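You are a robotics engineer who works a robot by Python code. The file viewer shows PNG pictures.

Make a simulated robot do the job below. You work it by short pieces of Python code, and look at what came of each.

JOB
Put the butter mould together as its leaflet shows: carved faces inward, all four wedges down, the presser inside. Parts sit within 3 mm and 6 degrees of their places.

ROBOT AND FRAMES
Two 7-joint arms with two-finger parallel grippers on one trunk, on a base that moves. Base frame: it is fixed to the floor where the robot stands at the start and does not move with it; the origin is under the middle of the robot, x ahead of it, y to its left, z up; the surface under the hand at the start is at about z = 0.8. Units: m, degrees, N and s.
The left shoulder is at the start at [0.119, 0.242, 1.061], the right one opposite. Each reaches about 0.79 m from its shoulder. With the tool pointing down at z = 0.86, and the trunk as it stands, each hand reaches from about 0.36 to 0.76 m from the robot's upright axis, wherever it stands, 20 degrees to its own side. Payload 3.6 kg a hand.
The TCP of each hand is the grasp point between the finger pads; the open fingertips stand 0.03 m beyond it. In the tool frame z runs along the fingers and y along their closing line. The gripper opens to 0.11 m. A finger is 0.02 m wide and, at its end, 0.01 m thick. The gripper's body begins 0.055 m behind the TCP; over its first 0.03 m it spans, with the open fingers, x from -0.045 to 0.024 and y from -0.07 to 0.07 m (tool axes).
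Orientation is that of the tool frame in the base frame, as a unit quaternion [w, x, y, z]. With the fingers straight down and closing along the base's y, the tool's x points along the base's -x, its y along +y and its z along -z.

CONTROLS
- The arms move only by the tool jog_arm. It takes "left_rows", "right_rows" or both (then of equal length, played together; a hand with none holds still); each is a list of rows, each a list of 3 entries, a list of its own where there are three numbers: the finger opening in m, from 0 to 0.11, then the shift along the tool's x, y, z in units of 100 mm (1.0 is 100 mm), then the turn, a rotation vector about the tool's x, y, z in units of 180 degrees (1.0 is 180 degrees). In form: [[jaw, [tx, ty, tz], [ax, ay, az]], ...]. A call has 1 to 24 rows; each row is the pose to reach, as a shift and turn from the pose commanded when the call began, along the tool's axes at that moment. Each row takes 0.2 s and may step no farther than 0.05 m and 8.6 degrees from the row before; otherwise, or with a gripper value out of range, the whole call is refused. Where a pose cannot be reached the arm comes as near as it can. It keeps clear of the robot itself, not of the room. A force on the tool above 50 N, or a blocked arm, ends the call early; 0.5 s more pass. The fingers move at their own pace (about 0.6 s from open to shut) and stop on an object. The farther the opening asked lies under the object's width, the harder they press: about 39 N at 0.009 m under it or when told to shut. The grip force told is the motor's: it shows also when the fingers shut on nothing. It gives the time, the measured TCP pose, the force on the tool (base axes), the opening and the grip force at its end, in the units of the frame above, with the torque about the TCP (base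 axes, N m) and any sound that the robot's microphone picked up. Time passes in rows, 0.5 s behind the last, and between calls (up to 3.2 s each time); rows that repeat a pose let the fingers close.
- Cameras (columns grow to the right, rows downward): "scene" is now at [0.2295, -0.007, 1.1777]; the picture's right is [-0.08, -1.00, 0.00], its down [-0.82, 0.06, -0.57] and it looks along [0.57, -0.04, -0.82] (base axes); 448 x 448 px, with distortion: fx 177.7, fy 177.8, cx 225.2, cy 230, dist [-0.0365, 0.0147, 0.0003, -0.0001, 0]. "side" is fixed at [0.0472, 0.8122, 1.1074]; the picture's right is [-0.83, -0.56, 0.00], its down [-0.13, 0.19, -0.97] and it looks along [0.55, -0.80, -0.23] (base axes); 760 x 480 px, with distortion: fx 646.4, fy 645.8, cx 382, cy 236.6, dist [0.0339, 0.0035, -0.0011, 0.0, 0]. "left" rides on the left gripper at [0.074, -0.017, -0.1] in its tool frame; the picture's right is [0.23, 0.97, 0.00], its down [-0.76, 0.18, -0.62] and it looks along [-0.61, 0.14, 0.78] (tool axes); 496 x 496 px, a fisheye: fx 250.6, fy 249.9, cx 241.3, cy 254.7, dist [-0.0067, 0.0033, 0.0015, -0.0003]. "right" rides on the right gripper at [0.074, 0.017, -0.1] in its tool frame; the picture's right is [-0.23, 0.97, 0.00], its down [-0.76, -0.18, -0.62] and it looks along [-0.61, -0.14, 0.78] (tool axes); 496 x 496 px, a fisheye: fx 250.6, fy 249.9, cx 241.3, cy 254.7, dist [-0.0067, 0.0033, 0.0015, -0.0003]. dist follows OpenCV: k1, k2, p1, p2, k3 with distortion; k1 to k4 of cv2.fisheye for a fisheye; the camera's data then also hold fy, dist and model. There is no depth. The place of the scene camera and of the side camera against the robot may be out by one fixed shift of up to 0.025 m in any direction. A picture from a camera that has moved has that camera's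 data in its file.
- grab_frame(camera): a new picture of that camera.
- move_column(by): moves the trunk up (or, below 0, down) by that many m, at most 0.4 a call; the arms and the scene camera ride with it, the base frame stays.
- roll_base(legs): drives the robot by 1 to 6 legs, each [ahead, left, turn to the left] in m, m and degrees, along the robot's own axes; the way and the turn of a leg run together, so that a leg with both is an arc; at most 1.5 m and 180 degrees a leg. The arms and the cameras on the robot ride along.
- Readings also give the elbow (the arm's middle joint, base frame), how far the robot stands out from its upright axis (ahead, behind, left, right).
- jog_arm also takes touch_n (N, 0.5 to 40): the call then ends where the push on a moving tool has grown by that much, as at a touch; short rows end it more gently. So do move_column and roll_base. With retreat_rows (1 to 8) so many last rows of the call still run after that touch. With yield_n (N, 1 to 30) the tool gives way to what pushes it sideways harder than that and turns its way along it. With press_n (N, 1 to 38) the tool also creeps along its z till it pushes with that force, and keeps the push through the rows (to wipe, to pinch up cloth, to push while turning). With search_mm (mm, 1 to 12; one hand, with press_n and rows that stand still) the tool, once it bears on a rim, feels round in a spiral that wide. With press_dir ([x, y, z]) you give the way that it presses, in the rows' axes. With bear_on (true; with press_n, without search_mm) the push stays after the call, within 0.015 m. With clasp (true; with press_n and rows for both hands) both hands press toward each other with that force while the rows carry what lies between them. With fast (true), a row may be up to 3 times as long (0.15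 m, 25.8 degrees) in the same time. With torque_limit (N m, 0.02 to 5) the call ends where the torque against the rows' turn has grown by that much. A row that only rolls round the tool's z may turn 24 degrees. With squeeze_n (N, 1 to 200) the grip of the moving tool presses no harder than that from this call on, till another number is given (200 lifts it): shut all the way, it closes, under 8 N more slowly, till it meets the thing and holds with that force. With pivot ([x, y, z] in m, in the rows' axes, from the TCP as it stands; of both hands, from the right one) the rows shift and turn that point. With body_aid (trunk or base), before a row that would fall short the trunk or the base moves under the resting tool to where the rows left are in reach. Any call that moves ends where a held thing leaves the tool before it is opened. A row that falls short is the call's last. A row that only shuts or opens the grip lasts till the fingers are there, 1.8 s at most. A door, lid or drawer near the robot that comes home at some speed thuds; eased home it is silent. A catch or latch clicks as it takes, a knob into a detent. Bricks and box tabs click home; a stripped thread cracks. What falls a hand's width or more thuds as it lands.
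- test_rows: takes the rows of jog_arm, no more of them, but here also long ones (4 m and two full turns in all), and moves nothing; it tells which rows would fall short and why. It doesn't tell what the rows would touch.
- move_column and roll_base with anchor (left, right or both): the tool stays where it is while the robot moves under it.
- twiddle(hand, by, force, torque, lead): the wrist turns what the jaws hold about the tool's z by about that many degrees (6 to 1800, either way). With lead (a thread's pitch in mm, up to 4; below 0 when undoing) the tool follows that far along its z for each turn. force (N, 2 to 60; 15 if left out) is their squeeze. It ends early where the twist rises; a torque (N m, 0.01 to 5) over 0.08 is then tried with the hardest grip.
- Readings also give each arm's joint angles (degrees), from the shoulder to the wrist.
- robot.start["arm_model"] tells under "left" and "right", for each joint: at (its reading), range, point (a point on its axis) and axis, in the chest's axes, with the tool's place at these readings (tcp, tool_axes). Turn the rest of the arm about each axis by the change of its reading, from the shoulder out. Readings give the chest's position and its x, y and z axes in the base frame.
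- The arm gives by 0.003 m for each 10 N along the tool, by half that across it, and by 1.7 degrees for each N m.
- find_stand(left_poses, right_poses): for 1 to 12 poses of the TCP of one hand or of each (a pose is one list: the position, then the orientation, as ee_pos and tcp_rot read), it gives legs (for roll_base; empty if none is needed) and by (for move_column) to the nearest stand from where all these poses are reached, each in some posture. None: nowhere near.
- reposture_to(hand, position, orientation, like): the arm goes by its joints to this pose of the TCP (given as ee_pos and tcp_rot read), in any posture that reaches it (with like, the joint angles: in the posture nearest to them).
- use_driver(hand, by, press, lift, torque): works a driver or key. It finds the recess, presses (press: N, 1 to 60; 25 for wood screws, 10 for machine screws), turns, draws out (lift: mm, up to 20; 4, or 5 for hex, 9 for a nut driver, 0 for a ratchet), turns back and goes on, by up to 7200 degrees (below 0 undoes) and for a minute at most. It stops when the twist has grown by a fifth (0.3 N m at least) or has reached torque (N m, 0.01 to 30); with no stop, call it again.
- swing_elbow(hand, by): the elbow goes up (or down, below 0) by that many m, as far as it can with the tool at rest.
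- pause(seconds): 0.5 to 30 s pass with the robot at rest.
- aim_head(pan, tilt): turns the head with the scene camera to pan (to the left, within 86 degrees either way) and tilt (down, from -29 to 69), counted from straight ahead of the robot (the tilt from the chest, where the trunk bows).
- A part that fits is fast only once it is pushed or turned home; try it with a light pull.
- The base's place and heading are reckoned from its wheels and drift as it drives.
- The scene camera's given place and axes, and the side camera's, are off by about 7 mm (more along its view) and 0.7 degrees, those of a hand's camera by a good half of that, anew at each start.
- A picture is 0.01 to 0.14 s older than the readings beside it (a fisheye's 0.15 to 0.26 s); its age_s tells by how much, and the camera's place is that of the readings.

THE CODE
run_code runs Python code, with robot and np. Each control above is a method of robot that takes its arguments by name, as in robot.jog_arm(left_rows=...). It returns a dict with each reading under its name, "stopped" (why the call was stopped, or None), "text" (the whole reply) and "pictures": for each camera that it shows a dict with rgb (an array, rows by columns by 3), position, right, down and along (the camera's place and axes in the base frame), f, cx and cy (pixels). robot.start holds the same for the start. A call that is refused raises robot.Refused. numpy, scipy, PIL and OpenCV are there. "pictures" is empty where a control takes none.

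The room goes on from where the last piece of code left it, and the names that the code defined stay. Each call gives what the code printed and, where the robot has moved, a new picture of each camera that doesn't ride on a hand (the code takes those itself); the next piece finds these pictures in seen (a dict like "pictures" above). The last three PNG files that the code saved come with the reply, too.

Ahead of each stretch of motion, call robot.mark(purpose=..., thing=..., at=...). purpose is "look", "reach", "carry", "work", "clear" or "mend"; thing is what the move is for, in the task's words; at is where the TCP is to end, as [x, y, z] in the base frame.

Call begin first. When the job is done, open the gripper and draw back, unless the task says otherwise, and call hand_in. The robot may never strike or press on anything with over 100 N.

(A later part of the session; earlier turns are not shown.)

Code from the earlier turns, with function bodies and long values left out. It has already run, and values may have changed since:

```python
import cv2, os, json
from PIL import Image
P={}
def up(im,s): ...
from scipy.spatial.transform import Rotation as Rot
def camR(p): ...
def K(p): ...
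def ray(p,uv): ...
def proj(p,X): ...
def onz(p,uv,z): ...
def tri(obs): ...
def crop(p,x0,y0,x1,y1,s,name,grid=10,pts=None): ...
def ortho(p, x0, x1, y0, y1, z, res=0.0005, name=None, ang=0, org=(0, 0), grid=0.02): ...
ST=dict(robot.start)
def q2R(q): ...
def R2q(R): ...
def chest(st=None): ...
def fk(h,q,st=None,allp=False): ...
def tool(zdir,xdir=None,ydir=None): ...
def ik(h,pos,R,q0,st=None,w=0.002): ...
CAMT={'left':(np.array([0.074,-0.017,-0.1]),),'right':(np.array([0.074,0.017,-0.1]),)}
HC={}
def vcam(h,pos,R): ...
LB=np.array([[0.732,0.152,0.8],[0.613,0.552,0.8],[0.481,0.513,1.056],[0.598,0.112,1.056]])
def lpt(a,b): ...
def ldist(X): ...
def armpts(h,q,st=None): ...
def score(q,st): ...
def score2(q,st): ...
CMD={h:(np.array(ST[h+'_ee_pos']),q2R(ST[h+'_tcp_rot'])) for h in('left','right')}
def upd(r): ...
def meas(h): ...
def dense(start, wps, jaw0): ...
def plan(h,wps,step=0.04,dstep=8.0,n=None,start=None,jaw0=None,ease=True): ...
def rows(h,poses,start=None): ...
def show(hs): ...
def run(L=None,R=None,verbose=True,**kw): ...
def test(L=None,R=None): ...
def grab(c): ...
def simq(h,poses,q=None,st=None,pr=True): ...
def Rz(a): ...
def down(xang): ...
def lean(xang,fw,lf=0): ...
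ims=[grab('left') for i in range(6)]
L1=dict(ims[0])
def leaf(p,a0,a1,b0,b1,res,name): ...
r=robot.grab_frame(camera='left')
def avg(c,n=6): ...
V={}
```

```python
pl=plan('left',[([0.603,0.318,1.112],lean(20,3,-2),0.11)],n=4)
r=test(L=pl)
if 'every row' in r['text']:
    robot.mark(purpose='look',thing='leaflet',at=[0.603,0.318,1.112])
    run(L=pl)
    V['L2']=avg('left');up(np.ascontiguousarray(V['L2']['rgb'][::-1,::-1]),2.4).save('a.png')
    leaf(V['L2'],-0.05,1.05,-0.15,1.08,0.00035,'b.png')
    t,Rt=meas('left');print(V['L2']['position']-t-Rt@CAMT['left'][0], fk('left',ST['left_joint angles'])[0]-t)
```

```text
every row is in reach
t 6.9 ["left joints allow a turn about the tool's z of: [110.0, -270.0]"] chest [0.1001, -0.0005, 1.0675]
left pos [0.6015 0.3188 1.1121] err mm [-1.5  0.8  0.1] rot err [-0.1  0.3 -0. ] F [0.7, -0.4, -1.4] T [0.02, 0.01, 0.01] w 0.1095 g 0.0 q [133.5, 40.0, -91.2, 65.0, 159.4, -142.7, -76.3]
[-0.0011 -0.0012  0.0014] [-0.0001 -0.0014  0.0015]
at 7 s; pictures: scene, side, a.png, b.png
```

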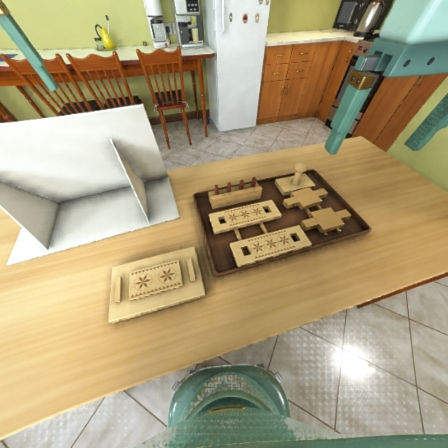

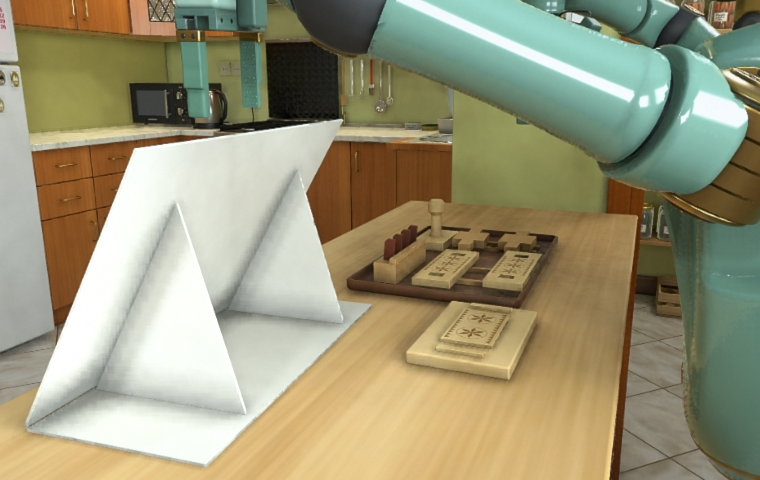

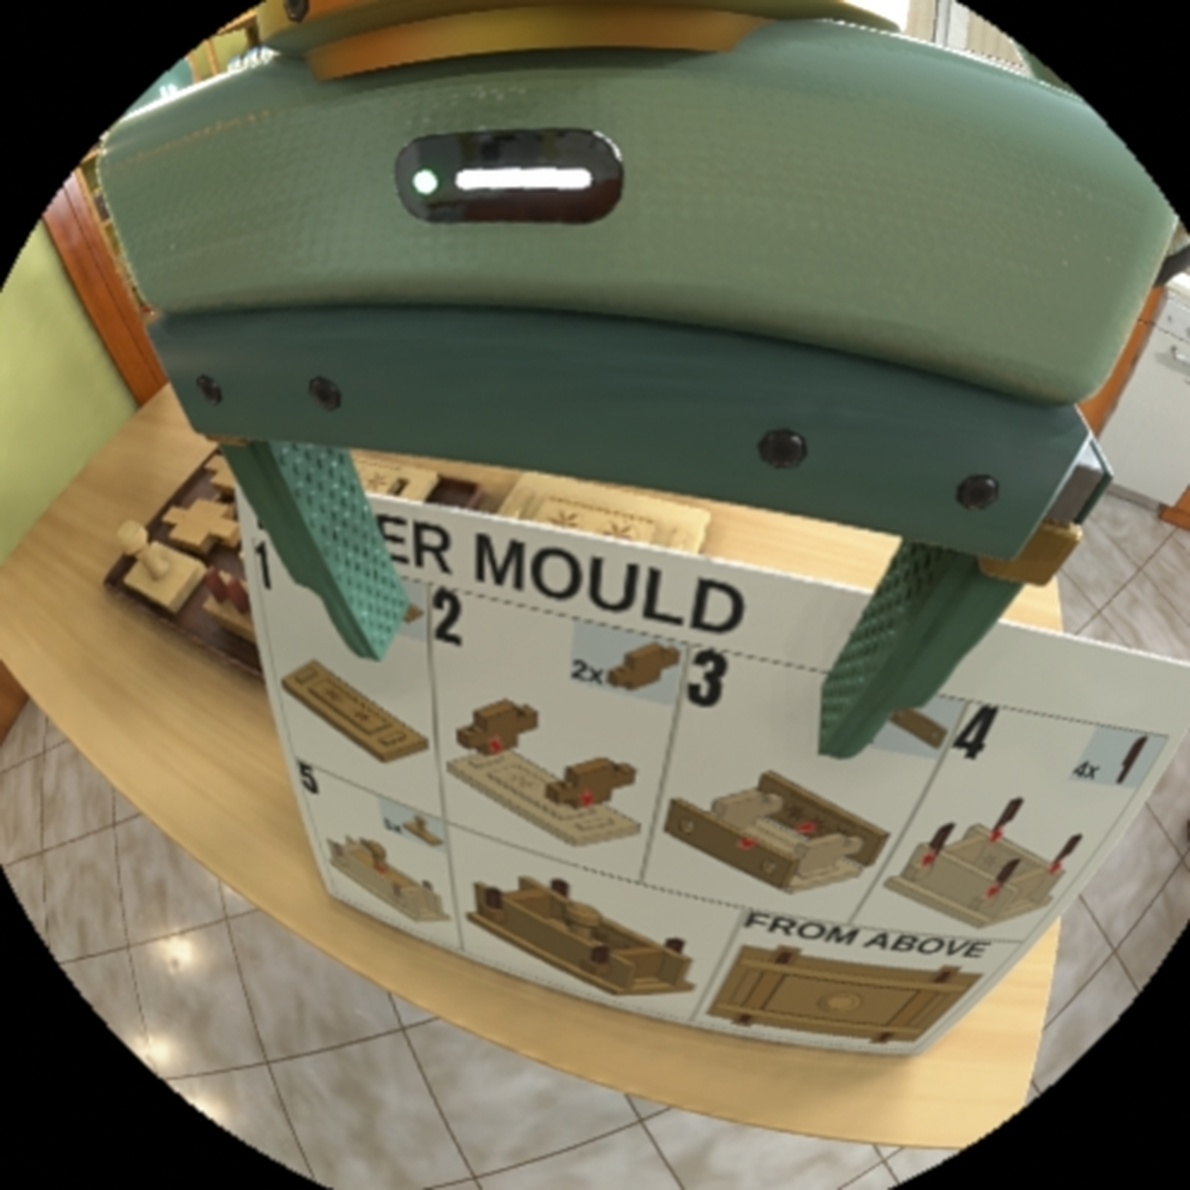

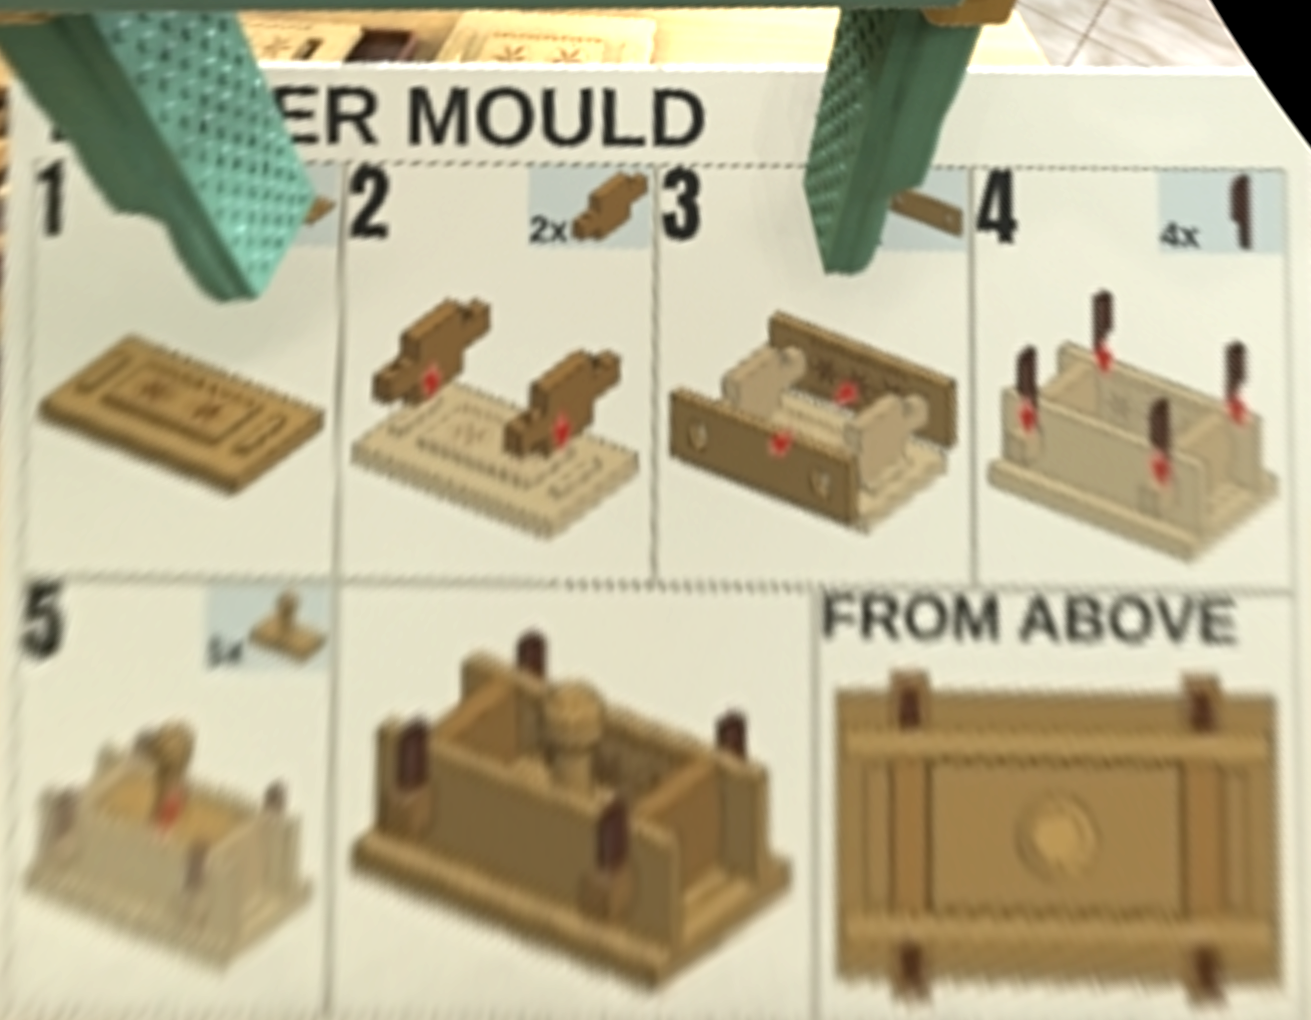

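```python
src='''
import numpy as np, cv2
from scipy.spatial.transform import Rotation as Rot
from scipy.optimize import least_squares
from scipy.ndimage import map_coordinates, gaussian_filter
from PIL import Image
def bx(x0,x1,y0,y1,z0,z1): return np.array([[x0,y0,z0],[x1,y1,z1]],float)
def loop(pts): return [(pts[i],pts[(i+1)%len(pts)]) for i in range(len(pts))]
def prism(poly,a0,a1,axis,lo=True,hi=True,vert=True):
    def P(p,a):
        q=list(p);q.insert(axis,a);return q
    E=[]
    if hi: E+=loop([P(p,a1) for p in poly])
    if lo: E+=loop([P(p,a0) for p in poly])
    if vert: E+=[(P(p,a0),P(p,a1)) for p in poly]
    return E
def rect(x0,x1,y0,y1): return [(x0,y0),(x1,y0),(x1,y1),(x0,y1)]
# all models in mm; x across, y along, z up (as they lie in the tray)
def m_plate(d):
    L,W,H=d['pL']/2,d['pW']/2,d['pH'];l,w,h=d['cL']/2,d['cW']/2,d['cH']
    B=[bx(-W,W,-L,L,-H,0),bx(-w,w,-l,l,0,h)]
    E=prism(rect(-W,W,-L,L),-H,0,2)+prism(rect(-w,w,-l,l),0,h,2)
    for s in(-1,1):
        a,b=sorted([s*d['r0'],s*d['r1']]);r=d['rW']/2
        B.append(bx(-r,r,a,b,0,d['rH']));E+=prism(rect(-r,r,a,b),0,d['rH'],2)
    return B,E
def m_side(d):
    L,H,T=d['sL']/2,d['sH']/2,d['sT']/2;c,w,h=d['mC'],d['mW']/2,d['mH']/2
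    B=[bx(-H,-h,-L,L,-T,T),bx(h,H,-L,L,-T,T),bx(-H,H,-L,-c-w,-T,T),bx(-H,H,c+w,L,-T,T),bx(-H,H,-c+w,c-w,-T,T)]
    E=prism(rect(-H,H,-L,L),-T,T,2)
    for s in(-1,1): E+=prism(rect(-h,h,s*c-w,s*c+w),-T,T,2)
    return B,E
def m_end(d):
    W,H,T=d['eW']/2,d['eH']/2,d['eT']/2;L,h=d['tL']/2,d['tH']/2
    B=[bx(-H,H,-W,W,-T,T),bx(-h,h,-L,L,-T,T)]
    poly=[(-H,-W),(-h,-W),(-h,-L),(h,-L),(h,-W),(H,-W),(H,W),(h,W),(h,L),(-h,L),(-h,W),(-H,W)]
    return B,prism(poly,-T,T,2)
def m_press(d):
    L,W,H=d['qL']/2,d['qW']/2,d['qH']
    return [bx(-W,W,-L,L,-H,0),bx(-9,9,-9,9,0,45),bx(-15,15,-15,15,42,70)],prism(rect(-W,W,-L,L),-H,0,2)
def m_rack(d):
    L,W,H=d['kL']/2,d['kW']/2,d['kH']
    poly=[(-W,-H),(W,-H),(W,0),(-W+d['kw'],0),(-W+d['kw'],d['kh']),(-W,d['kh'])]
    return [bx(-W,W,-L,L,-H,0),bx(-W,-W+d['kw'],-L,L,0,d['kh'])],prism(poly,-L,L,1)
def m_wedge(d):
    W,T,H=d['wW']/2,d['wT']/2,d['wH']
    return [bx(-W,W,-T,T,0,H)],prism(rect(-W,W,-T,T),0,H-3,2,lo=False,hi=False)+[((-W+3,s*T,H),(W-3,s*T,H)) for s in(-1,1)]
MODELS=dict(plate=m_plate,side=m_side,end=m_end,press=m_press,rack=m_rack,wedge=m_wedge)
def hits(o,X,B):
    # o: camera (3), X: points (n,3), in box frame ; True where the segment passes a box
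    d=X-o;d=np.where(np.abs(d)<1e-9,1e-9,d);out=np.zeros(len(X),bool);n=np.linalg.norm(d,axis=1)
    for b in B:
        t0=(b[0]+0.02-o)/d;t1=(b[1]-0.02-o)/d
        tn=np.minimum(t0,t1).max(1);tf=np.maximum(t0,t1).min(1)
        out|=(tn<tf)&(tf>0)&(tn<1-0.15/n)
    return out
'''
open('mdl.py','w').write(src);exec(src)
D=dict(pL=190,pW=112,pH=14,cL=108,cW=60,cH=5,r0=72,r1=81,rW=56,rH=5,sL=184,sH=60,sT=12,mC=62,mW=17,mH=25,eW=62,eH=60,eT=16,tL=138,tH=23,qL=106,qW=58,qH=14,kL=150,kW=30,kH=30,kw=9,kh=5,wW=18,wT=8,wH=35)
S,Dd,R0,L0=V['S0'],V['D0'],V['R0'],V['L0']
pts={'p_fl':[(S,(110.9,266.9)),(L0,(314.2,80.9)),(Dd,(405.9,351.1))],
'p_fr':[(S,(193.7,245.8)),(L0,(179.1,78.8)),(Dd,(451.5,300.1))],
'p_nr':[(S,(204.5,293.9)),(L0,(177.8,4.5)),(Dd,(536.7,311.5))],
'p_nl':[(S,(107.5,321.2)),(L0,(317.4,7.8)),(Dd,(508.9,367.1))],
'ros_l':[(S,(141.9,281.4)),(L0,(266.5,37.8)),(Dd,(471.1,331.9))],
'ros_r':[(S,(166.5,274.8)),(L0,(228.2,36.9)),(Dd,(481.5,317.9)),(R0,(437.7,79.7))],
's1_l':[(S,(257.3,247.2)),(R0,(332.3,112.3)),(L0,(86.7,63.7)),(Dd,(509.5,270.8))],
's1_m':[(S,(271,243.2)),(R0,(311,119.8)),(L0,(69.3,69.3))],
's1_r':[(S,(284,239.3)),(R0,(288.8,127.8)),(L0,(54,75.3))],
's2_l':[(S,(232.4,216.9)),(R0,(365.8,168)),(L0,(107.8,121.7)),(Dd,(442.5,267.8))],
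's2_m':[(S,(244.6,213.7)),(R0,(347.2,174.9)),(L0,(90.3,125.7))],
's2_r':[(S,(256.4,210.7)),(R0,(327.8,182)),(L0,(74.3,129.7))],
's2_nl':[(S,(214,231)),(R0,(391.5,141)),(L0,(142.8,96.5)),(Dd,(449,280.5))],
's2_fl':[(S,(208,213.5)),(R0,(397,173.5)),(L0,(144.8,135)),(Dd,(411.5,277.3))],
'e2_tn':[(S,(286.5,205.3)),(R0,(275,200)),(L0,(37.8,137.5)),(Dd,(469.5,243.7))],
'e2_tf':[(S,(282.5,199.3)),(R0,(280.5,211)),(L0,(40.5,148)),(Dd,(457.8,243.2))],
'q_nl':[(S,(283,191.7)),(R0,(276,231)),(L0,(38,166)),(Dd,(442.7,242.7))],
'knob':[(S,(301.7,162.5)),(R0,(256.2,279.5)),(L0,(7.5,200.5)),(Dd,(436,198.7))],
'k_nl':[(S,(210,197)),(R0,(396,197.5)),(L0,(133,160)),(Dd,(395.5,259))],
}
for k,o in pts.items(): print(k,tri(o))
```

```text
p_fl (array([0.4076, 0.2389, 0.812 ]), [4.7, 4.9, 2.4])
p_fr (array([0.4494, 0.0537, 0.8112]), [4.0, 4.1, 2.9])
p_nr (array([0.3341, 0.0287, 0.8117]), [3.0, 2.1, 2.1])
p_nl (array([0.2945, 0.213 , 0.8131]), [4.0, 4.1, 1.6])
ros_l (array([0.3665, 0.1587, 0.8181]), [3.4, 3.6, 2.1])
ros_r (array([0.3802, 0.1085, 0.8174]), [5.0, 3.5, 3.7, 7.6])
s1_l (array([ 0.4318, -0.0954,  0.8215]), [6.6, 8.6, 1.3, 3.9])
s1_m (array([ 0.441 , -0.1288,  0.8185]), [6.5, 8.0, 1.7])
s1_r (array([ 0.4488, -0.1623,  0.8179]), [5.9, 7.4, 1.7])
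s2_l (array([ 0.525 , -0.0473,  0.823 ]), [6.8, 8.4, 2.8, 4.8])
s2_m (array([ 0.5366, -0.0799,  0.8181]), [6.4, 7.3, 1.2])
s2_r (array([ 0.5445, -0.1132,  0.8177]), [6.0, 7.0, 1.1])
s2_nl (array([0.4844, 0.0038, 0.8208]), [6.0, 8.1, 5.0, 4.6])
s2_fl (array([0.5428, 0.0159, 0.8202]), [6.0, 7.8, 3.3, 4.6])
e2_tn (array([ 0.5549, -0.1997,  0.8247]), [8.0, 8.1, 3.6, 5.5])
e2_tf (array([ 0.5757, -0.1941,  0.8251]), [6.5, 8.3, 3.1, 5.2])
q_nl (array([ 0.614 , -0.208 ,  0.8195]), [8.1, 9.8, 1.4, 4.5])
knob (array([ 0.6556, -0.2522,  0.8877]), [8.3, 7.4, 7.1, 6.5])
k_nl (array([0.5788, 0.0065, 0.8413]), [3.6, 6.1, 3.9, 5.2])
at 7 s; pictures: none, as the robot has not moved
```

```python
src2='''
PAR={};PRI={}
def par(n,v,s):
    PAR[n]=float(v);PRI[n]=(float(v),float(s))
OBJ={}
def addobj(n,model,pos,yaw,R0=None,sig=(8,8,4,3),tilt=0,hand=None,Rp=None):
    # pos in mm; pose = Rp*Rz(yaw)*Rxy(tilts)*R0 ; in the tool frame where hand is given
    OBJ[n]=dict(model=model,R0=np.eye(3) if R0 is None else R0,tilt=tilt,hand=hand,Rp=np.eye(3) if Rp is None else Rp)
    for k,v,s in zip('xyza',list(pos)+[yaw],sig): par(n+'.'+k,v,s)
    if np.any(tilt):
        t=np.ones(2)*tilt
        par(n+'.b',0,t[0]);par(n+'.c',0,t[1])
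def rv(a,b,c):
    v=np.radians([a,b,c]);t=np.linalg.norm(v)
    if t<1e-12: return np.eye(3)
    k=v/t;Kx=np.array([[0,-k[2],k[1]],[k[2],0,-k[0]],[-k[1],k[0],0]])
    return np.eye(3)+np.sin(t)*Kx+(1-np.cos(t))*Kx@Kx
def vtool(vn,h):
    # corrected tool pose (m) of hand h at the time of view vn
    v=V[vn];key=v['tk'][h];p,R=TP[key]
    d=np.array([PAR[key+'.'+k] for k in 'xyzabc'])
    return p+d[:3]/1000,rv(*d[3:])@R
def opose(n,vn=None):
    o=OBJ[n];R=o['Rp']@rv(0,0,PAR[n+'.a'])
    if np.any(o['tilt']): R=R@rv(PAR[n+'.b'],PAR[n+'.c'],0)
    R=R@o['R0'];t=np.array([PAR[n+'.'+k] for k in 'xyz'])/1000
    if o['hand'] and vn is not None:
        p,Rt=vtool(vn,o['hand']);return p+Rt@t,Rt@R
    return t,R
TP={}
def addtp(key,p,R,s=(0.6,0.1)):
    TP[key]=(p,R)
    for k in 'xyz': par(key+'.'+k,0,s[0])
    for k in 'abc': par(key+'.'+k,0,s[1])
def cam(vn):
    v=V[vn];c=v['cam'];p={k:v[k] for k in('f','fy','cx','cy','dist','model')}
    m=np.array([PAR[c+'.'+k] for k in 'xyzabc'])
    if c in('left','right'):
        t,R=vtool(vn,c);pos=t+R@(HC[c][0]+m[:3]/1000);C=R@rv(*m[3:])@HC[c][1]
    else:
        d=np.array([PAR.get(vn+'.'+k,0) for k in 'xyzabc'])
        pos=v['position']+(m[:3]+d[:3])/1000;C=rv(*(m[3:]+d[3:]))@orth(camR(v))
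    p['position']=pos;p['right'],p['down'],p['along']=C.T;p['rgb']=v['rgb'];return p
def orth(C):
    u,s,w=np.linalg.svd(C);return u@w
def camtool(v):
    c=v['cam'];R=orth(camR(v))@HC[c][1].T;return v['position']-R@HC[c][0],R
def addview(vn,objs,v=None,tk=None):
    if v is not None: V[vn]=v
    v=V[vn];v['objs']=list(objs);v['tk']=dict(tk or {});c=v['cam']
    if c in('left','right'):
        addtp('T'+vn,*camtool(v));v['tk'][c]='T'+vn
    elif c=='scene':
        for k in 'xyz': par(vn+'.'+k,0,0.6)
        for k in 'abc': par(vn+'.'+k,0,0.1)
    f=v['rgb'].astype(float);v['f32']=[gaussian_filter(f[...,i],0.5) for i in range(3)]
    teal=(f[...,1]>f[...,0]+6)|(f.sum(2)<12)
    v['mask']=cv2.dilate(teal.astype(np.uint8),np.ones((5,5),np.uint8))>0
def dims(): return {k[2:]:v for k,v in PAR.items() if k.startswith('D.')}
def geom(d=None):
    d=d or dims();out={}
    for m,f in MODELS.items():
        B,E=f(d);out[m]=(B,np.array(E,float))
    return out
def rosettes(model,d):
    if model=='plate': return np.array([[0,s*d['pR'],d['cH']] for s in(-1,1)]),17
    if model=='side': return np.array([[0,s*d['sR'],d['sT']/2] for s in(-1,0,1)]),15
    return np.zeros((0,3)),0
def visible(vn,W,G,c):
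    hid=np.zeros(len(W),bool)
    for n in V[vn]['objs']:
        t,R=opose(n,vn);hid|=hits((c['position']-t)@R*1000,(W-t)@R*1000,G[OBJ[n]['model']][0])
    return ~hid
def samples(vn,sp=3.0):
    c=cam(vn);G=geom();out=[];Hh,Ww=V[vn]['mask'].shape
    for n in V[vn]['objs']:
        t,R=opose(n,vn);E=G[OBJ[n]['model']][1]
        if not len(E): continue
        A=t+E[:,0]@R.T/1000;Bq=t+E[:,1]@R.T/1000
        l=np.linalg.norm(proj(c,A)-proj(c,Bq),axis=1);ei=[];ss=[]
        for i in range(len(E)):
            if l[i]<3.5: continue
            k=int(min(40,max(1,(l[i]-3)//sp)));m=min(.45,1.8/l[i])
            s=m+(1-2*m)*(np.arange(k)+.5)/k;ei+=[i]*k;ss+=list(s)
        if not ei: continue
        ei=np.array(ei);ss=np.array(ss);W=A[ei]+(Bq-A)[ei]*ss[:,None]
        uv=proj(c,W);tg=proj(c,W+(Bq-A)[ei]*1e-3)-uv;tg/=np.linalg.norm(tg,axis=1,keepdims=True)+1e-12
        ok=visible(vn,W,G,c)&(uv[:,0]>3)&(uv[:,0]<Ww-4)&(uv[:,1]>3)&(uv[:,1]<Hh-4)&((W-c['position'])@c['along']>0.01)
        ui=np.clip(uv.round().astype(int),0,[Ww-1,Hh-1]);ok&=~V[vn]['mask'][ui[:,1],ui[:,0]]
        out.append(dict(o=n,ei=ei[ok],s=ss[ok],uv=uv[ok],tg=tg[ok]))
    return out
def measure(vn,rad=2.0,thr=9,sep=2.6):
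    S=samples(vn);v=V[vn];M=[]
    if not S: v['M']=[];v['MR']=[];return
    D2=samples(vn,1.0);alluv=np.vstack([s['uv'] for s in D2]);allid=np.concatenate([s['ei']+1000*v['objs'].index(s['o']) for s in D2]);alltg=np.vstack([s['tg'] for s in D2])
    ts=np.arange(-rad-1,rad+1.01,0.25)
    for s in S:
        if not len(s['ei']) or s['o'] in v.get('skip',()): continue
        nr=np.c_[-s['tg'][:,1],s['tg'][:,0]]
        dd=np.linalg.norm(s['uv'][:,None]-alluv[None],axis=2)
        amb=((dd<sep)&(allid[None]!=(s['ei']+1000*v['objs'].index(s['o']))[:,None])&(np.abs(s['tg']@alltg.T)>0.8)).any(1)
        pr=0
        for k in(-1,0,1):
            Q=s['uv'][:,None]+k*s['tg'][:,None]+ts[None,:,None]*nr[:,None]
            pr=pr+np.stack([map_coordinates(ch,[Q[...,1],Q[...,0]],order=1,mode='nearest') for ch in v['f32']],-1)/3
        g=(pr[:,4:]-pr[:,:-4]);gm=np.linalg.norm(g,axis=2);tt=ts[2:-2]
        pk=np.zeros_like(gm,bool);pk[:,1:-1]=(gm[:,1:-1]>=gm[:,:-2])&(gm[:,1:-1]>gm[:,2:])
        sc=np.where(pk,gm*np.exp(-tt**2/(2*rad**2)),0);i=np.clip(sc.argmax(1),2,len(tt)-3);r=np.arange(len(i))
        a,b,c=gm[r,i-2],gm[r,i],gm[r,i+2];off=tt[i]+0.5*np.clip(0.5*(a-c)/np.minimum(a-2*b+c,-1e-6),-1,1)
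        ok=(sc.max(1)>0)&(b>thr)&~amb
        if ok.any(): M.append(dict(o=s['o'],ei=s['ei'][ok],s=s['s'][ok],pt=(s['uv']+off[:,None]*nr)[ok],nr=nr[ok],sg=np.sign(g[r,i].sum(1))[ok],w=np.clip(b/30,0.3,1)[ok]))
    v['M']=M;MR=[];c=cam(vn);d=dims();G=geom()
    for n in v['objs']:
        C,rr=rosettes(OBJ[n]['model'],d);t,R=opose(n,vn)
        if not len(C) or n in v.get('skip',()): continue
        for i,c0 in enumerate(C):
            dv=c['position']-(t+R@c0/1000)
            if dv@R[:,2]/np.linalg.norm(dv)<0.25: continue
            cc=c0.copy();good=True
            for it in range(3):
                gx=np.arange(-rr,rr+.01,.5);X,Y=np.meshgrid(gx,gx,indexing='ij');ins=np.hypot(X,Y)<rr
                W=t+(cc+np.c_[X.ravel(),Y.ravel(),0*X.ravel()+0.1])@R.T/1000;uv=proj(c,W);ui=uv.round().astype(int);Hh,Ww=v['mask'].shape
                if (ui<1).any() or (ui[:,0]>Ww-2).any() or (ui[:,1]>Hh-2).any() or v['mask'][ui[:,1],ui[:,0]][ins.ravel()].any() or not visible(vn,W[ins.ravel()][::17],G,c).all(): good=False;break
                I=map_coordinates(v['f32'][1],[uv[:,1],uv[:,0]],order=1).reshape(X.shape)
                Am=np.c_[np.ones(ins.sum()),X[ins],Y[ins]];co=np.linalg.lstsq(Am,I[ins],rcond=None)[0]
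                J=(I-(co[0]+co[1]*X+co[2]*Y))*ins
                from scipy.signal import fftconvolve
                ac=fftconvolve(J,J,'same');m=len(gx)//2;k=10;sub=ac[m-k:m+k+1,m-k:m+k+1];a,b=np.unravel_index(sub.argmax(),sub.shape)
                if a in(0,2*k) or b in(0,2*k): good=False;break
                pa=lambda l,c_,r_:0.5*(l-r_)/(l-2*c_+r_)
                cc[0]+=(a-k+pa(*sub[a-1:a+2,b]))*.25;cc[1]+=(b-k+pa(*sub[a,b-1:b+2]))*.25
            if good and sub.max()/(J*J).sum()>0.6: MR.append((n,i,proj(c,t+R@cc/1000)[0]))
    v['MR']=MR
def vres(vn,G,d):
    v=V[vn];c=cam(vn);r=[];b=PAR.get('bias.'+v['cam'],0)
    for m in v.get('M',[]):
        t,R=opose(m['o'],vn);E=G[OBJ[m['o']]['model']][1][m['ei']]
        W=t+(E[:,0]+(E[:,1]-E[:,0])*m['s'][:,None])@R.T/1000
        r.append((((proj(c,W)-m['pt'])*m['nr']).sum(1)-b*m['sg'])*m['w']/0.8)
    for n,i,uv in v.get('MR',[]):
        t,R=opose(n,vn);r.append((proj(c,t+R@rosettes(OBJ[n]['model'],d)[0][i]/1000)[0]-uv)/0.15)
    for f,uv,s in v.get('MP',[]):
        r.append((proj(c,f(vn))[0]-uv)/s)
    return np.concatenate(r) if r else np.zeros(0)
EXTRA=[]
def deps(vn):
    v=V[vn];return set([v['cam'],vn,'D','bias','pt']+v['objs']+list(v['tk'].values()))
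def solve(views,free=None,it=4,pr=True,loss=0.6):
    dp={vn:deps(vn) for vn in views};alld=set().union(*dp.values())
    names=[n for n in PAR if n.split('.')[0] in alld and PRI[n][1]>0 and (free is None or n in free or n.split('.')[0] in free)]
    ex=lambda:np.array([x for f in EXTRA for x in np.atleast_1d(f())])
    for k in range(it):
        d=dims();G=geom(d);r0={vn:vres(vn,G,d) for vn in views};e0=ex()
        J={vn:np.zeros((len(r0[vn]),len(names))) for vn in views};Je=np.zeros((len(e0),len(names)))
        for j,n in enumerate(names):
            PAR[n]+=0.01;g=n.split('.')[0];d2,G2=(dims(),geom()) if g=='D' else (d,G)
            for vn in views:
                if g in dp[vn]: J[vn][:,j]=(vres(vn,G2,d2)-r0[vn])/0.01
            if len(e0): Je[:,j]=(ex()-e0)/0.01
            PAR[n]-=0.01
        r=np.concatenate([r0[v] for v in views]);Jm=np.vstack([J[v] for v in views])
        ls=np.concatenate([np.r_[np.full(sum(len(m['s']) for m in V[v].get('M',[])),loss),np.full(2*len(V[v].get('MR',[]))+2*len(V[v].get('MP',[])),3.)] for v in views])
        s=np.array([PRI[n][1] for n in names]);m=np.array([PRI[n][0]-PAR[n] for n in names]);dx=np.zeros(len(names))
        for q in range(6):
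            w=1/(1+((r+Jm@dx)/ls)**2)
            A=Jm.T@(Jm*w[:,None])+np.diag(1/s**2)+Je.T@Je;dx=np.linalg.solve(A,-Jm.T@(w*r)+m/s**2-Je.T@e0)
        for j,n in enumerate(names): PAR[n]+=dx[j]
        if np.abs(dx).max()<0.02: break
    global SD
    SD=dict(zip(names,np.sqrt(np.diag(np.linalg.inv(A)))))
    if pr:
        d=dims();G=geom(d);print({vn:(len(r0[vn]),len(V[vn].get('MR',[])),round(float(np.median(np.abs(vres(vn,G,d)))),2)) for vn in views if len(r0[vn])})
def fit(views,free=None,rads=(3,2,1.5),mviews=None):
    for i,rad in enumerate(rads):
        for vn in (mviews or views): measure(vn,rad)
        solve(views,free,it=2,pr=i==len(rads)-1)
def rep(*gs):
    for g in gs: print(g,' '.join('%s=%.2f(%.1f)'%(n.split('.')[1],PAR[n],SD.get(n,0)) for n in PAR if n.split('.')[0]==g))
def overlay(vn,box,s,name,meas=True,gain=1):
    x0,y0,x1,y1=box;im=cv2.resize(V[vn]['rgb'][y0:y1,x0:x1],None,fx=s,fy=s,interpolation=cv2.INTER_CUBIC)
    im=np.clip(im*float(gain),0,255).astype(np.uint8)
    f=lambda u:(int(round((u[0]-x0+.5)*s-.5)),int(round((u[1]-y0+.5)*s-.5)))
    for m in samples(vn,1.5):
        for u in m['uv']: cv2.circle(im,f(u),1,(0,0,255),-1)
    if meas:
        for m in V[vn].get('M',[]):
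            for u in m['pt']: cv2.circle(im,f(u),1,(255,0,0),-1)
        for n,i,u in V[vn].get('MR',[]): cv2.circle(im,f(u),2,(0,255,0),-1)
    Image.fromarray(im).save(name)
'''
open('ba.py','w').write(src2);exec(src2)
for h in('left','right'): HC[h]=(CAMT[h][0],orth(HC[h][1]))
D.update(pR=26,sR=35,pW=116)
for k,v in D.items(): par('D.'+k,v,3)
for c,(s,a) in dict(left=(3,.4),right=(3,.4),scene=(12,.7),side=(12,.7)).items():
    for k in 'xyz': par(c+'.'+k,0,s)
    for k in 'abc': par(c+'.'+k,0,a)
    par('bias.'+c,0,0.2)
for vn in('L0','R0','S0','D0'): addview(vn,[]);V[vn]['MP']=[]
nm={id(S):'S0',id(Dd):'D0',id(R0):'R0',id(L0):'L0'}
for k,o in pts.items():
    X=tri(o)[0]*1000
    for a,x in zip('xyz',X): par('pt.'+k+a,x,30)
    for p,uv in o: V[nm[id(p)]]['MP'].append(((lambda vn,k=k:np.array([PAR['pt.'+k+a] for a in 'xyz'])/1000),np.array(uv),0.5))
solve(['L0','R0','S0','D0']);rep('left','right','scene','side')
PT={k:np.array([PAR['pt.'+k+a] for a in 'xyz']) for k in pts}
for k in PT: print(k,PT[k].round(1))
```

```text
{'L0': (38, 0, 0.33), 'R0': (28, 0, 0.44), 'S0': (38, 0, 0.44), 'D0': (30, 0, 0.23)}
left x=-0.54(2.4) y=-0.32(2.5) z=2.34(2.2) a=0.28(0.3) b=-0.46(0.3) c=0.02(0.3)
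right x=1.91(2.4) y=-0.61(2.6) z=-0.84(2.3) a=-0.28(0.3) b=0.33(0.3) c=-0.06(0.3)
scene x=7.88(3.5) y=4.86(3.5) z=6.16(3.0) a=-0.28(0.4) b=-0.05(0.4) c=0.11(0.3)
side x=1.27(5.4) y=3.77(7.7) z=8.28(5.3) a=0.26(0.3) b=0.40(0.4) c=0.40(0.2)
p_fl [414.  239.7 814.3]
p_fr [456.1  55.7 813.9]
p_nr [341.3  30.5 814.3]
p_nl [300.9 213.3 815.4]
ros_l [373.1 159.6 820.7]
ros_r [383.7 110.1 820.5]
s1_l [435.9 -92.8 824.1]
s1_m [ 443.  -125.9  825.6]
s1_r [ 450.5 -159.1  824.8]
s2_l [528.9 -44.7 825.1]
s2_m [536.9 -77.4 825.8]
s2_r [ 544.7 -110.5  825.2]
s2_nl [487.8   6.6 823.4]
s2_fl [546.4  18.5 822.1]
e2_tn [ 559.4 -197.5  826.2]
e2_tf [ 580.3 -192.1  826.1]
q_nl [ 619.3 -205.7  819.8]
knob [ 661.1 -250.8  888.3]
k_nl [582.1   9.  842.3]
at 7 s; pictures: none, as the robot has not moved
```

```python
for vn in('L0','R0','S0','D0'): V[vn]['MP']=[]
def e2(a): return np.array([np.cos(np.radians(a)),np.sin(np.radians(a)),0])
addobj('plate','plate',[378.3,134.8,814.5],12.4)
addobj('s1','side',PT['s1_m']-[0,0,6.5],12.4)
addobj('s2','side',PT['s2_m']-[0,0,6.5],13.2)
c=(PT['e2_tn']+PT['e2_tf'])/2-69*e2(103.5)-[0,0,8];print(c)
addobj('e2','end',c,13.5)
c1=onz(cam('R0'),(211.5,181),0.826)[0]*1000-[0,0,8];print(c1)
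addobj('e1','end',c1,12)
addobj('pr','press',[660,-250.8,819.8],12.5)
addobj('rack','rack',PT['k_nl']+15*e2(13)-72*e2(103)-[0,0,5],13)
PAR['D.kL']=144
ALL=['plate','s1','s2','e1','e2','pr','rack']
for vn in('L0','R0','S0','D0'): V[vn]['objs']=list(ALL)
fit(['L0','R0','S0','D0'],rads=(3,2.5,2,1.5,1.5))
rep('D',*ALL,'left','right','scene','side','bias')
overlay('R0',(130,40,480,300),4,'a.png');overlay('S0',(100,150,380,330),5,'b.png');overlay('D0',(340,190,570,390),5,'c.png')
```

```text
[ 585.959  -261.8956  818.1466]
[ 505.9094 -285.404   818.    ]
{'L0': (469, 8, 0.13), 'R0': (499, 6, 0.13), 'S0': (336, 8, 0.12), 'D0': (535, 8, 0.22)}
D pL=188.48(0.9) pW=118.00(0.6) pH=11.37(0.2) cL=107.40(0.7) cW=54.97(0.5) cH=7.02(0.2) r0=71.89(0.6) r1=81.06(0.4) rW=54.87(1.2) rH=5.94(0.3) sL=183.90(0.9) sH=59.46(0.4) sT=11.11(0.3) mC=63.04(0.3) mW=17.45(0.5) mH=23.65(0.6) eW=63.17(0.9) eH=59.61(0.5) eT=15.04(0.5) tL=136.23(1.2) tH=22.13(0.5) qL=107.58(1.0) qW=61.34(0.7) qH=14.22(0.6) kL=148.48(1.3) kW=37.67(0.5) kH=31.50(0.7) kw=11.52(0.4) kh=6.66(0.7) wW=18.00(3.0) wT=8.00(3.0) wH=35.00(3.0) pR=25.42(0.2) sR=34.03(0.2)
plate x=377.81(2.0) y=136.13(2.0) z=814.02(1.4) a=12.65(0.2)
s1 x=442.77(1.8) y=-125.12(1.8) z=818.79(1.4) a=12.71(0.2)
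s2 x=536.93(1.9) y=-76.28(1.8) z=818.89(1.4) a=12.67(0.2)
e1 x=506.45(2.1) y=-286.33(2.2) z=820.24(1.5) a=12.63(0.4)
e2 x=588.77(2.1) y=-259.61(2.2) z=820.38(1.4) a=16.48(0.3)
pr x=660.55(2.3) y=-251.64(2.3) z=819.74(1.5) a=12.85(0.5)
rack x=615.40(2.0) y=-57.60(2.0) z=836.79(1.4) a=12.84(0.3)
left x=-1.81(2.0) y=0.29(2.0) z=2.48(1.7) a=0.20(0.2) b=-0.16(0.2) c=0.04(0.2)
right x=2.85(2.0) y=-1.23(2.0) z=-0.33(1.8) a=-0.41(0.2) b=0.22(0.2) c=0.03(0.2)
scene x=4.73(2.2) y=1.17(2.4) z=2.81(1.9) a=0.40(0.2) b=-0.63(0.2) c=0.30(0.2)
side x=-0.89(4.1) y=4.76(4.4) z=7.27(2.2) a=0.32(0.1) b=-0.05(0.1) c=0.35(0.2)
bias left=0.16(0.1) right=0.10(0.1) scene=0.08(0.1) side=0.14(0.1)
at 7 s; pictures: a.png, b.png, c.png
```

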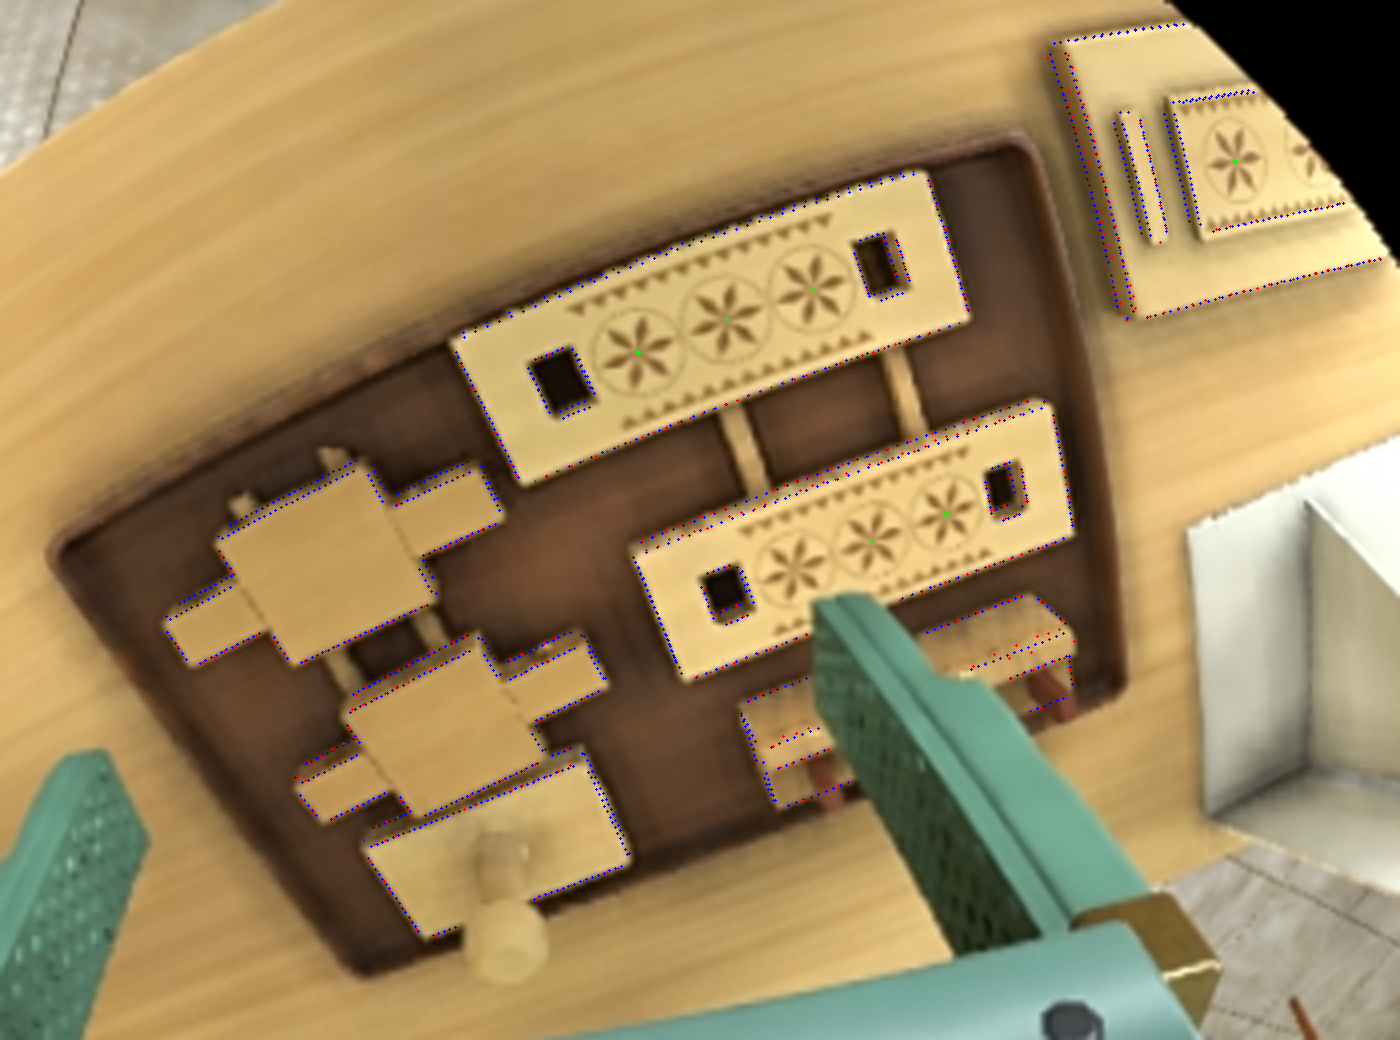

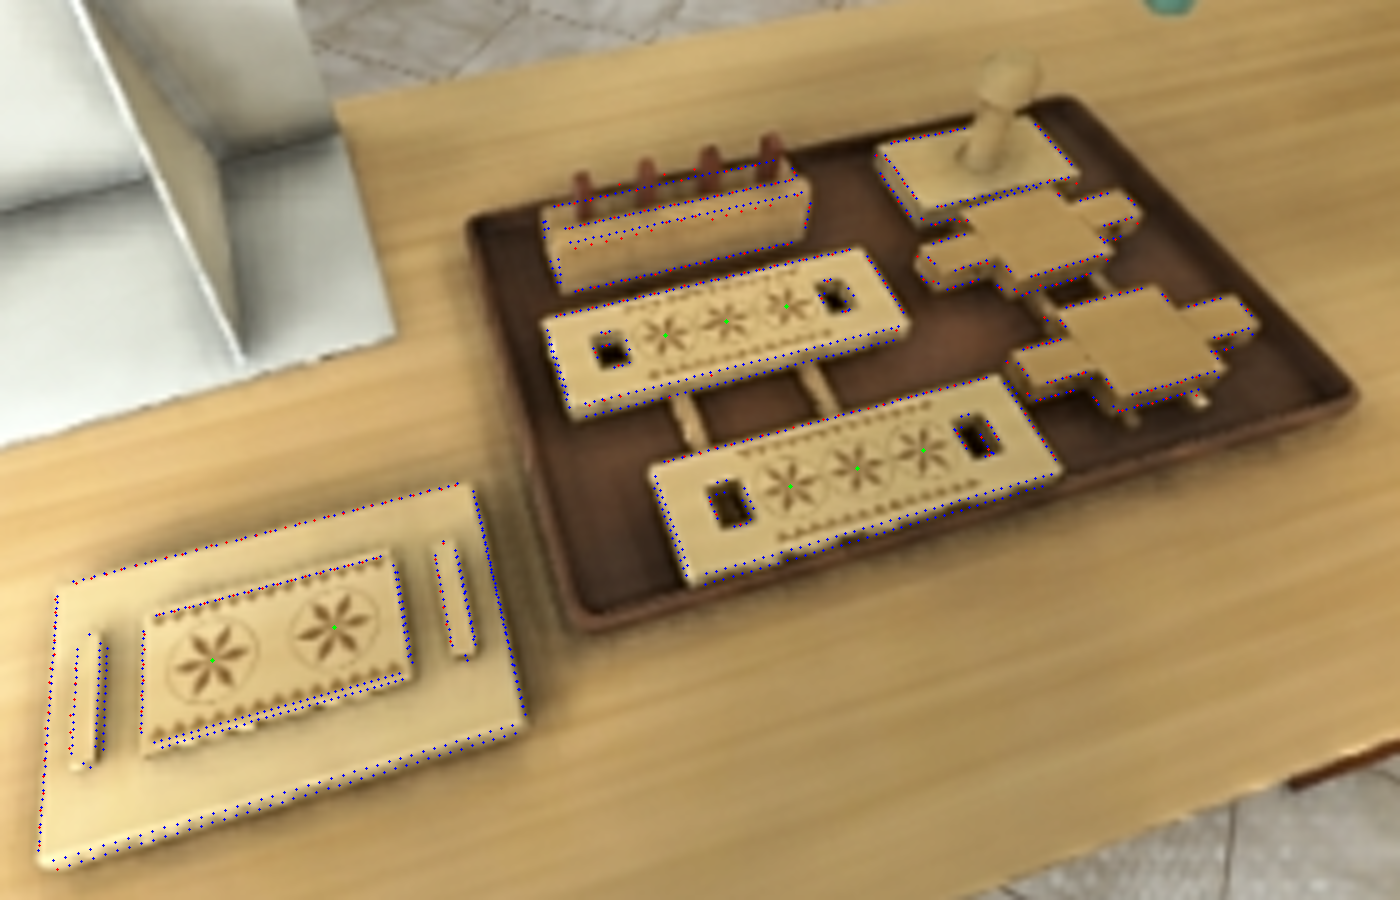

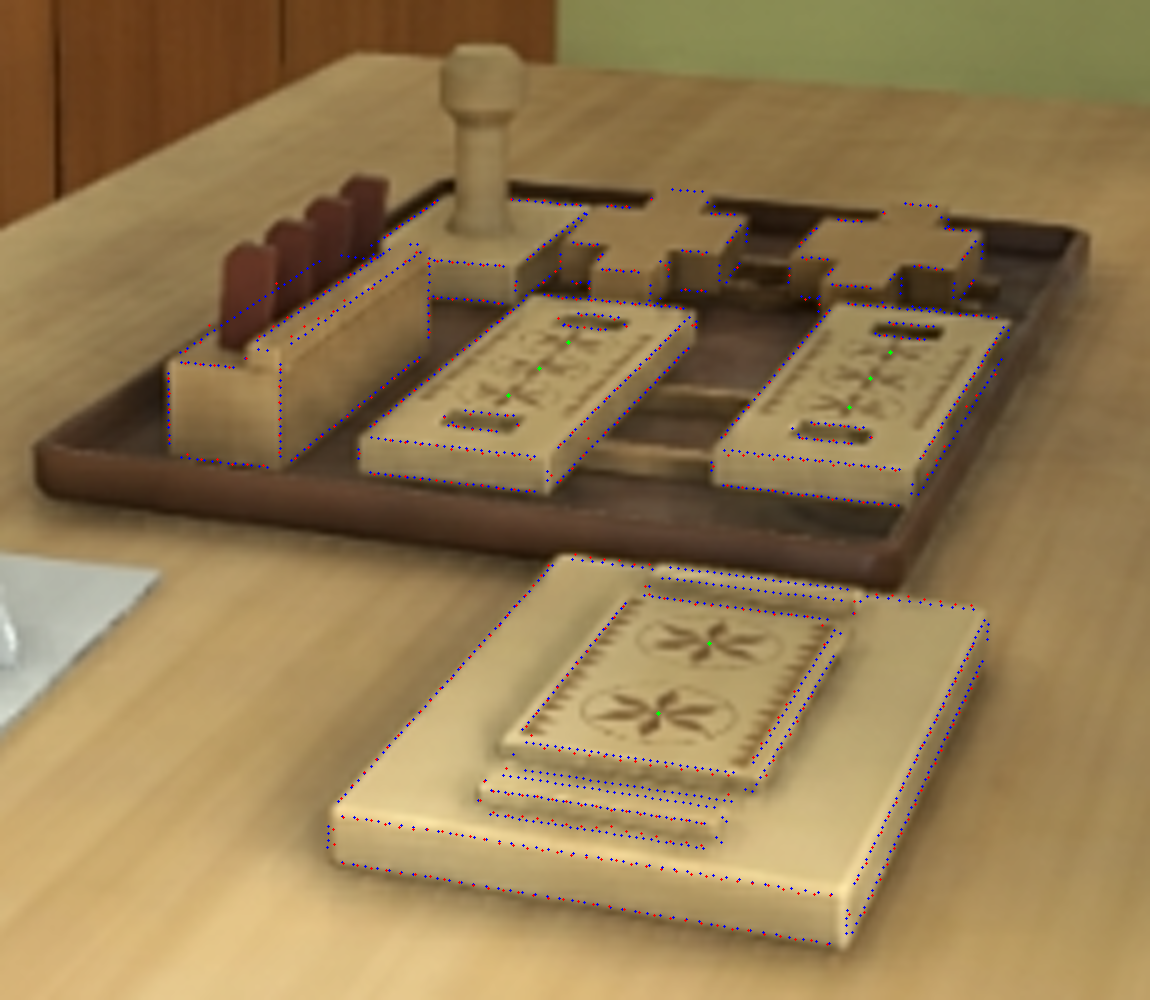

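```python
PAR['D.cW']=62;PRI['D.cW']=(62,0.3)
def fpts(h,w):
    c=dict(V['L0' if h=='left' else 'R0']);m=np.array([PAR[h+'.'+k] for k in 'xyzabc'])
    c['position']=HC[h][0]+m[:3]/1000;c['right'],c['down'],c['along']=(rv(*m[3:])@HC[h][1]).T
    X=[[x,s*(w/2+y),z] for s in(-1,1) for x in(-.01,.01) for y in(0,.01) for z in(.03,)]+[[x,s*w/2,z] for s in(-1,1) for x in(-.01,.01) for z in np.arange(-.03,.03,.005)]
    return proj(c,X)
crop(V['L2'],80,160,370,330,5,'a.png',pts=fpts('left',0.11))
crop(V['L1'],190,180,320,320,8,'b.png',pts=fpts('left',0.0))
crop(V['R0'],90,170,430,340,4,'c.png',pts=fpts('right',0.11))
```

```text
at 7 s; pictures: a.png, b.png, c.png
```

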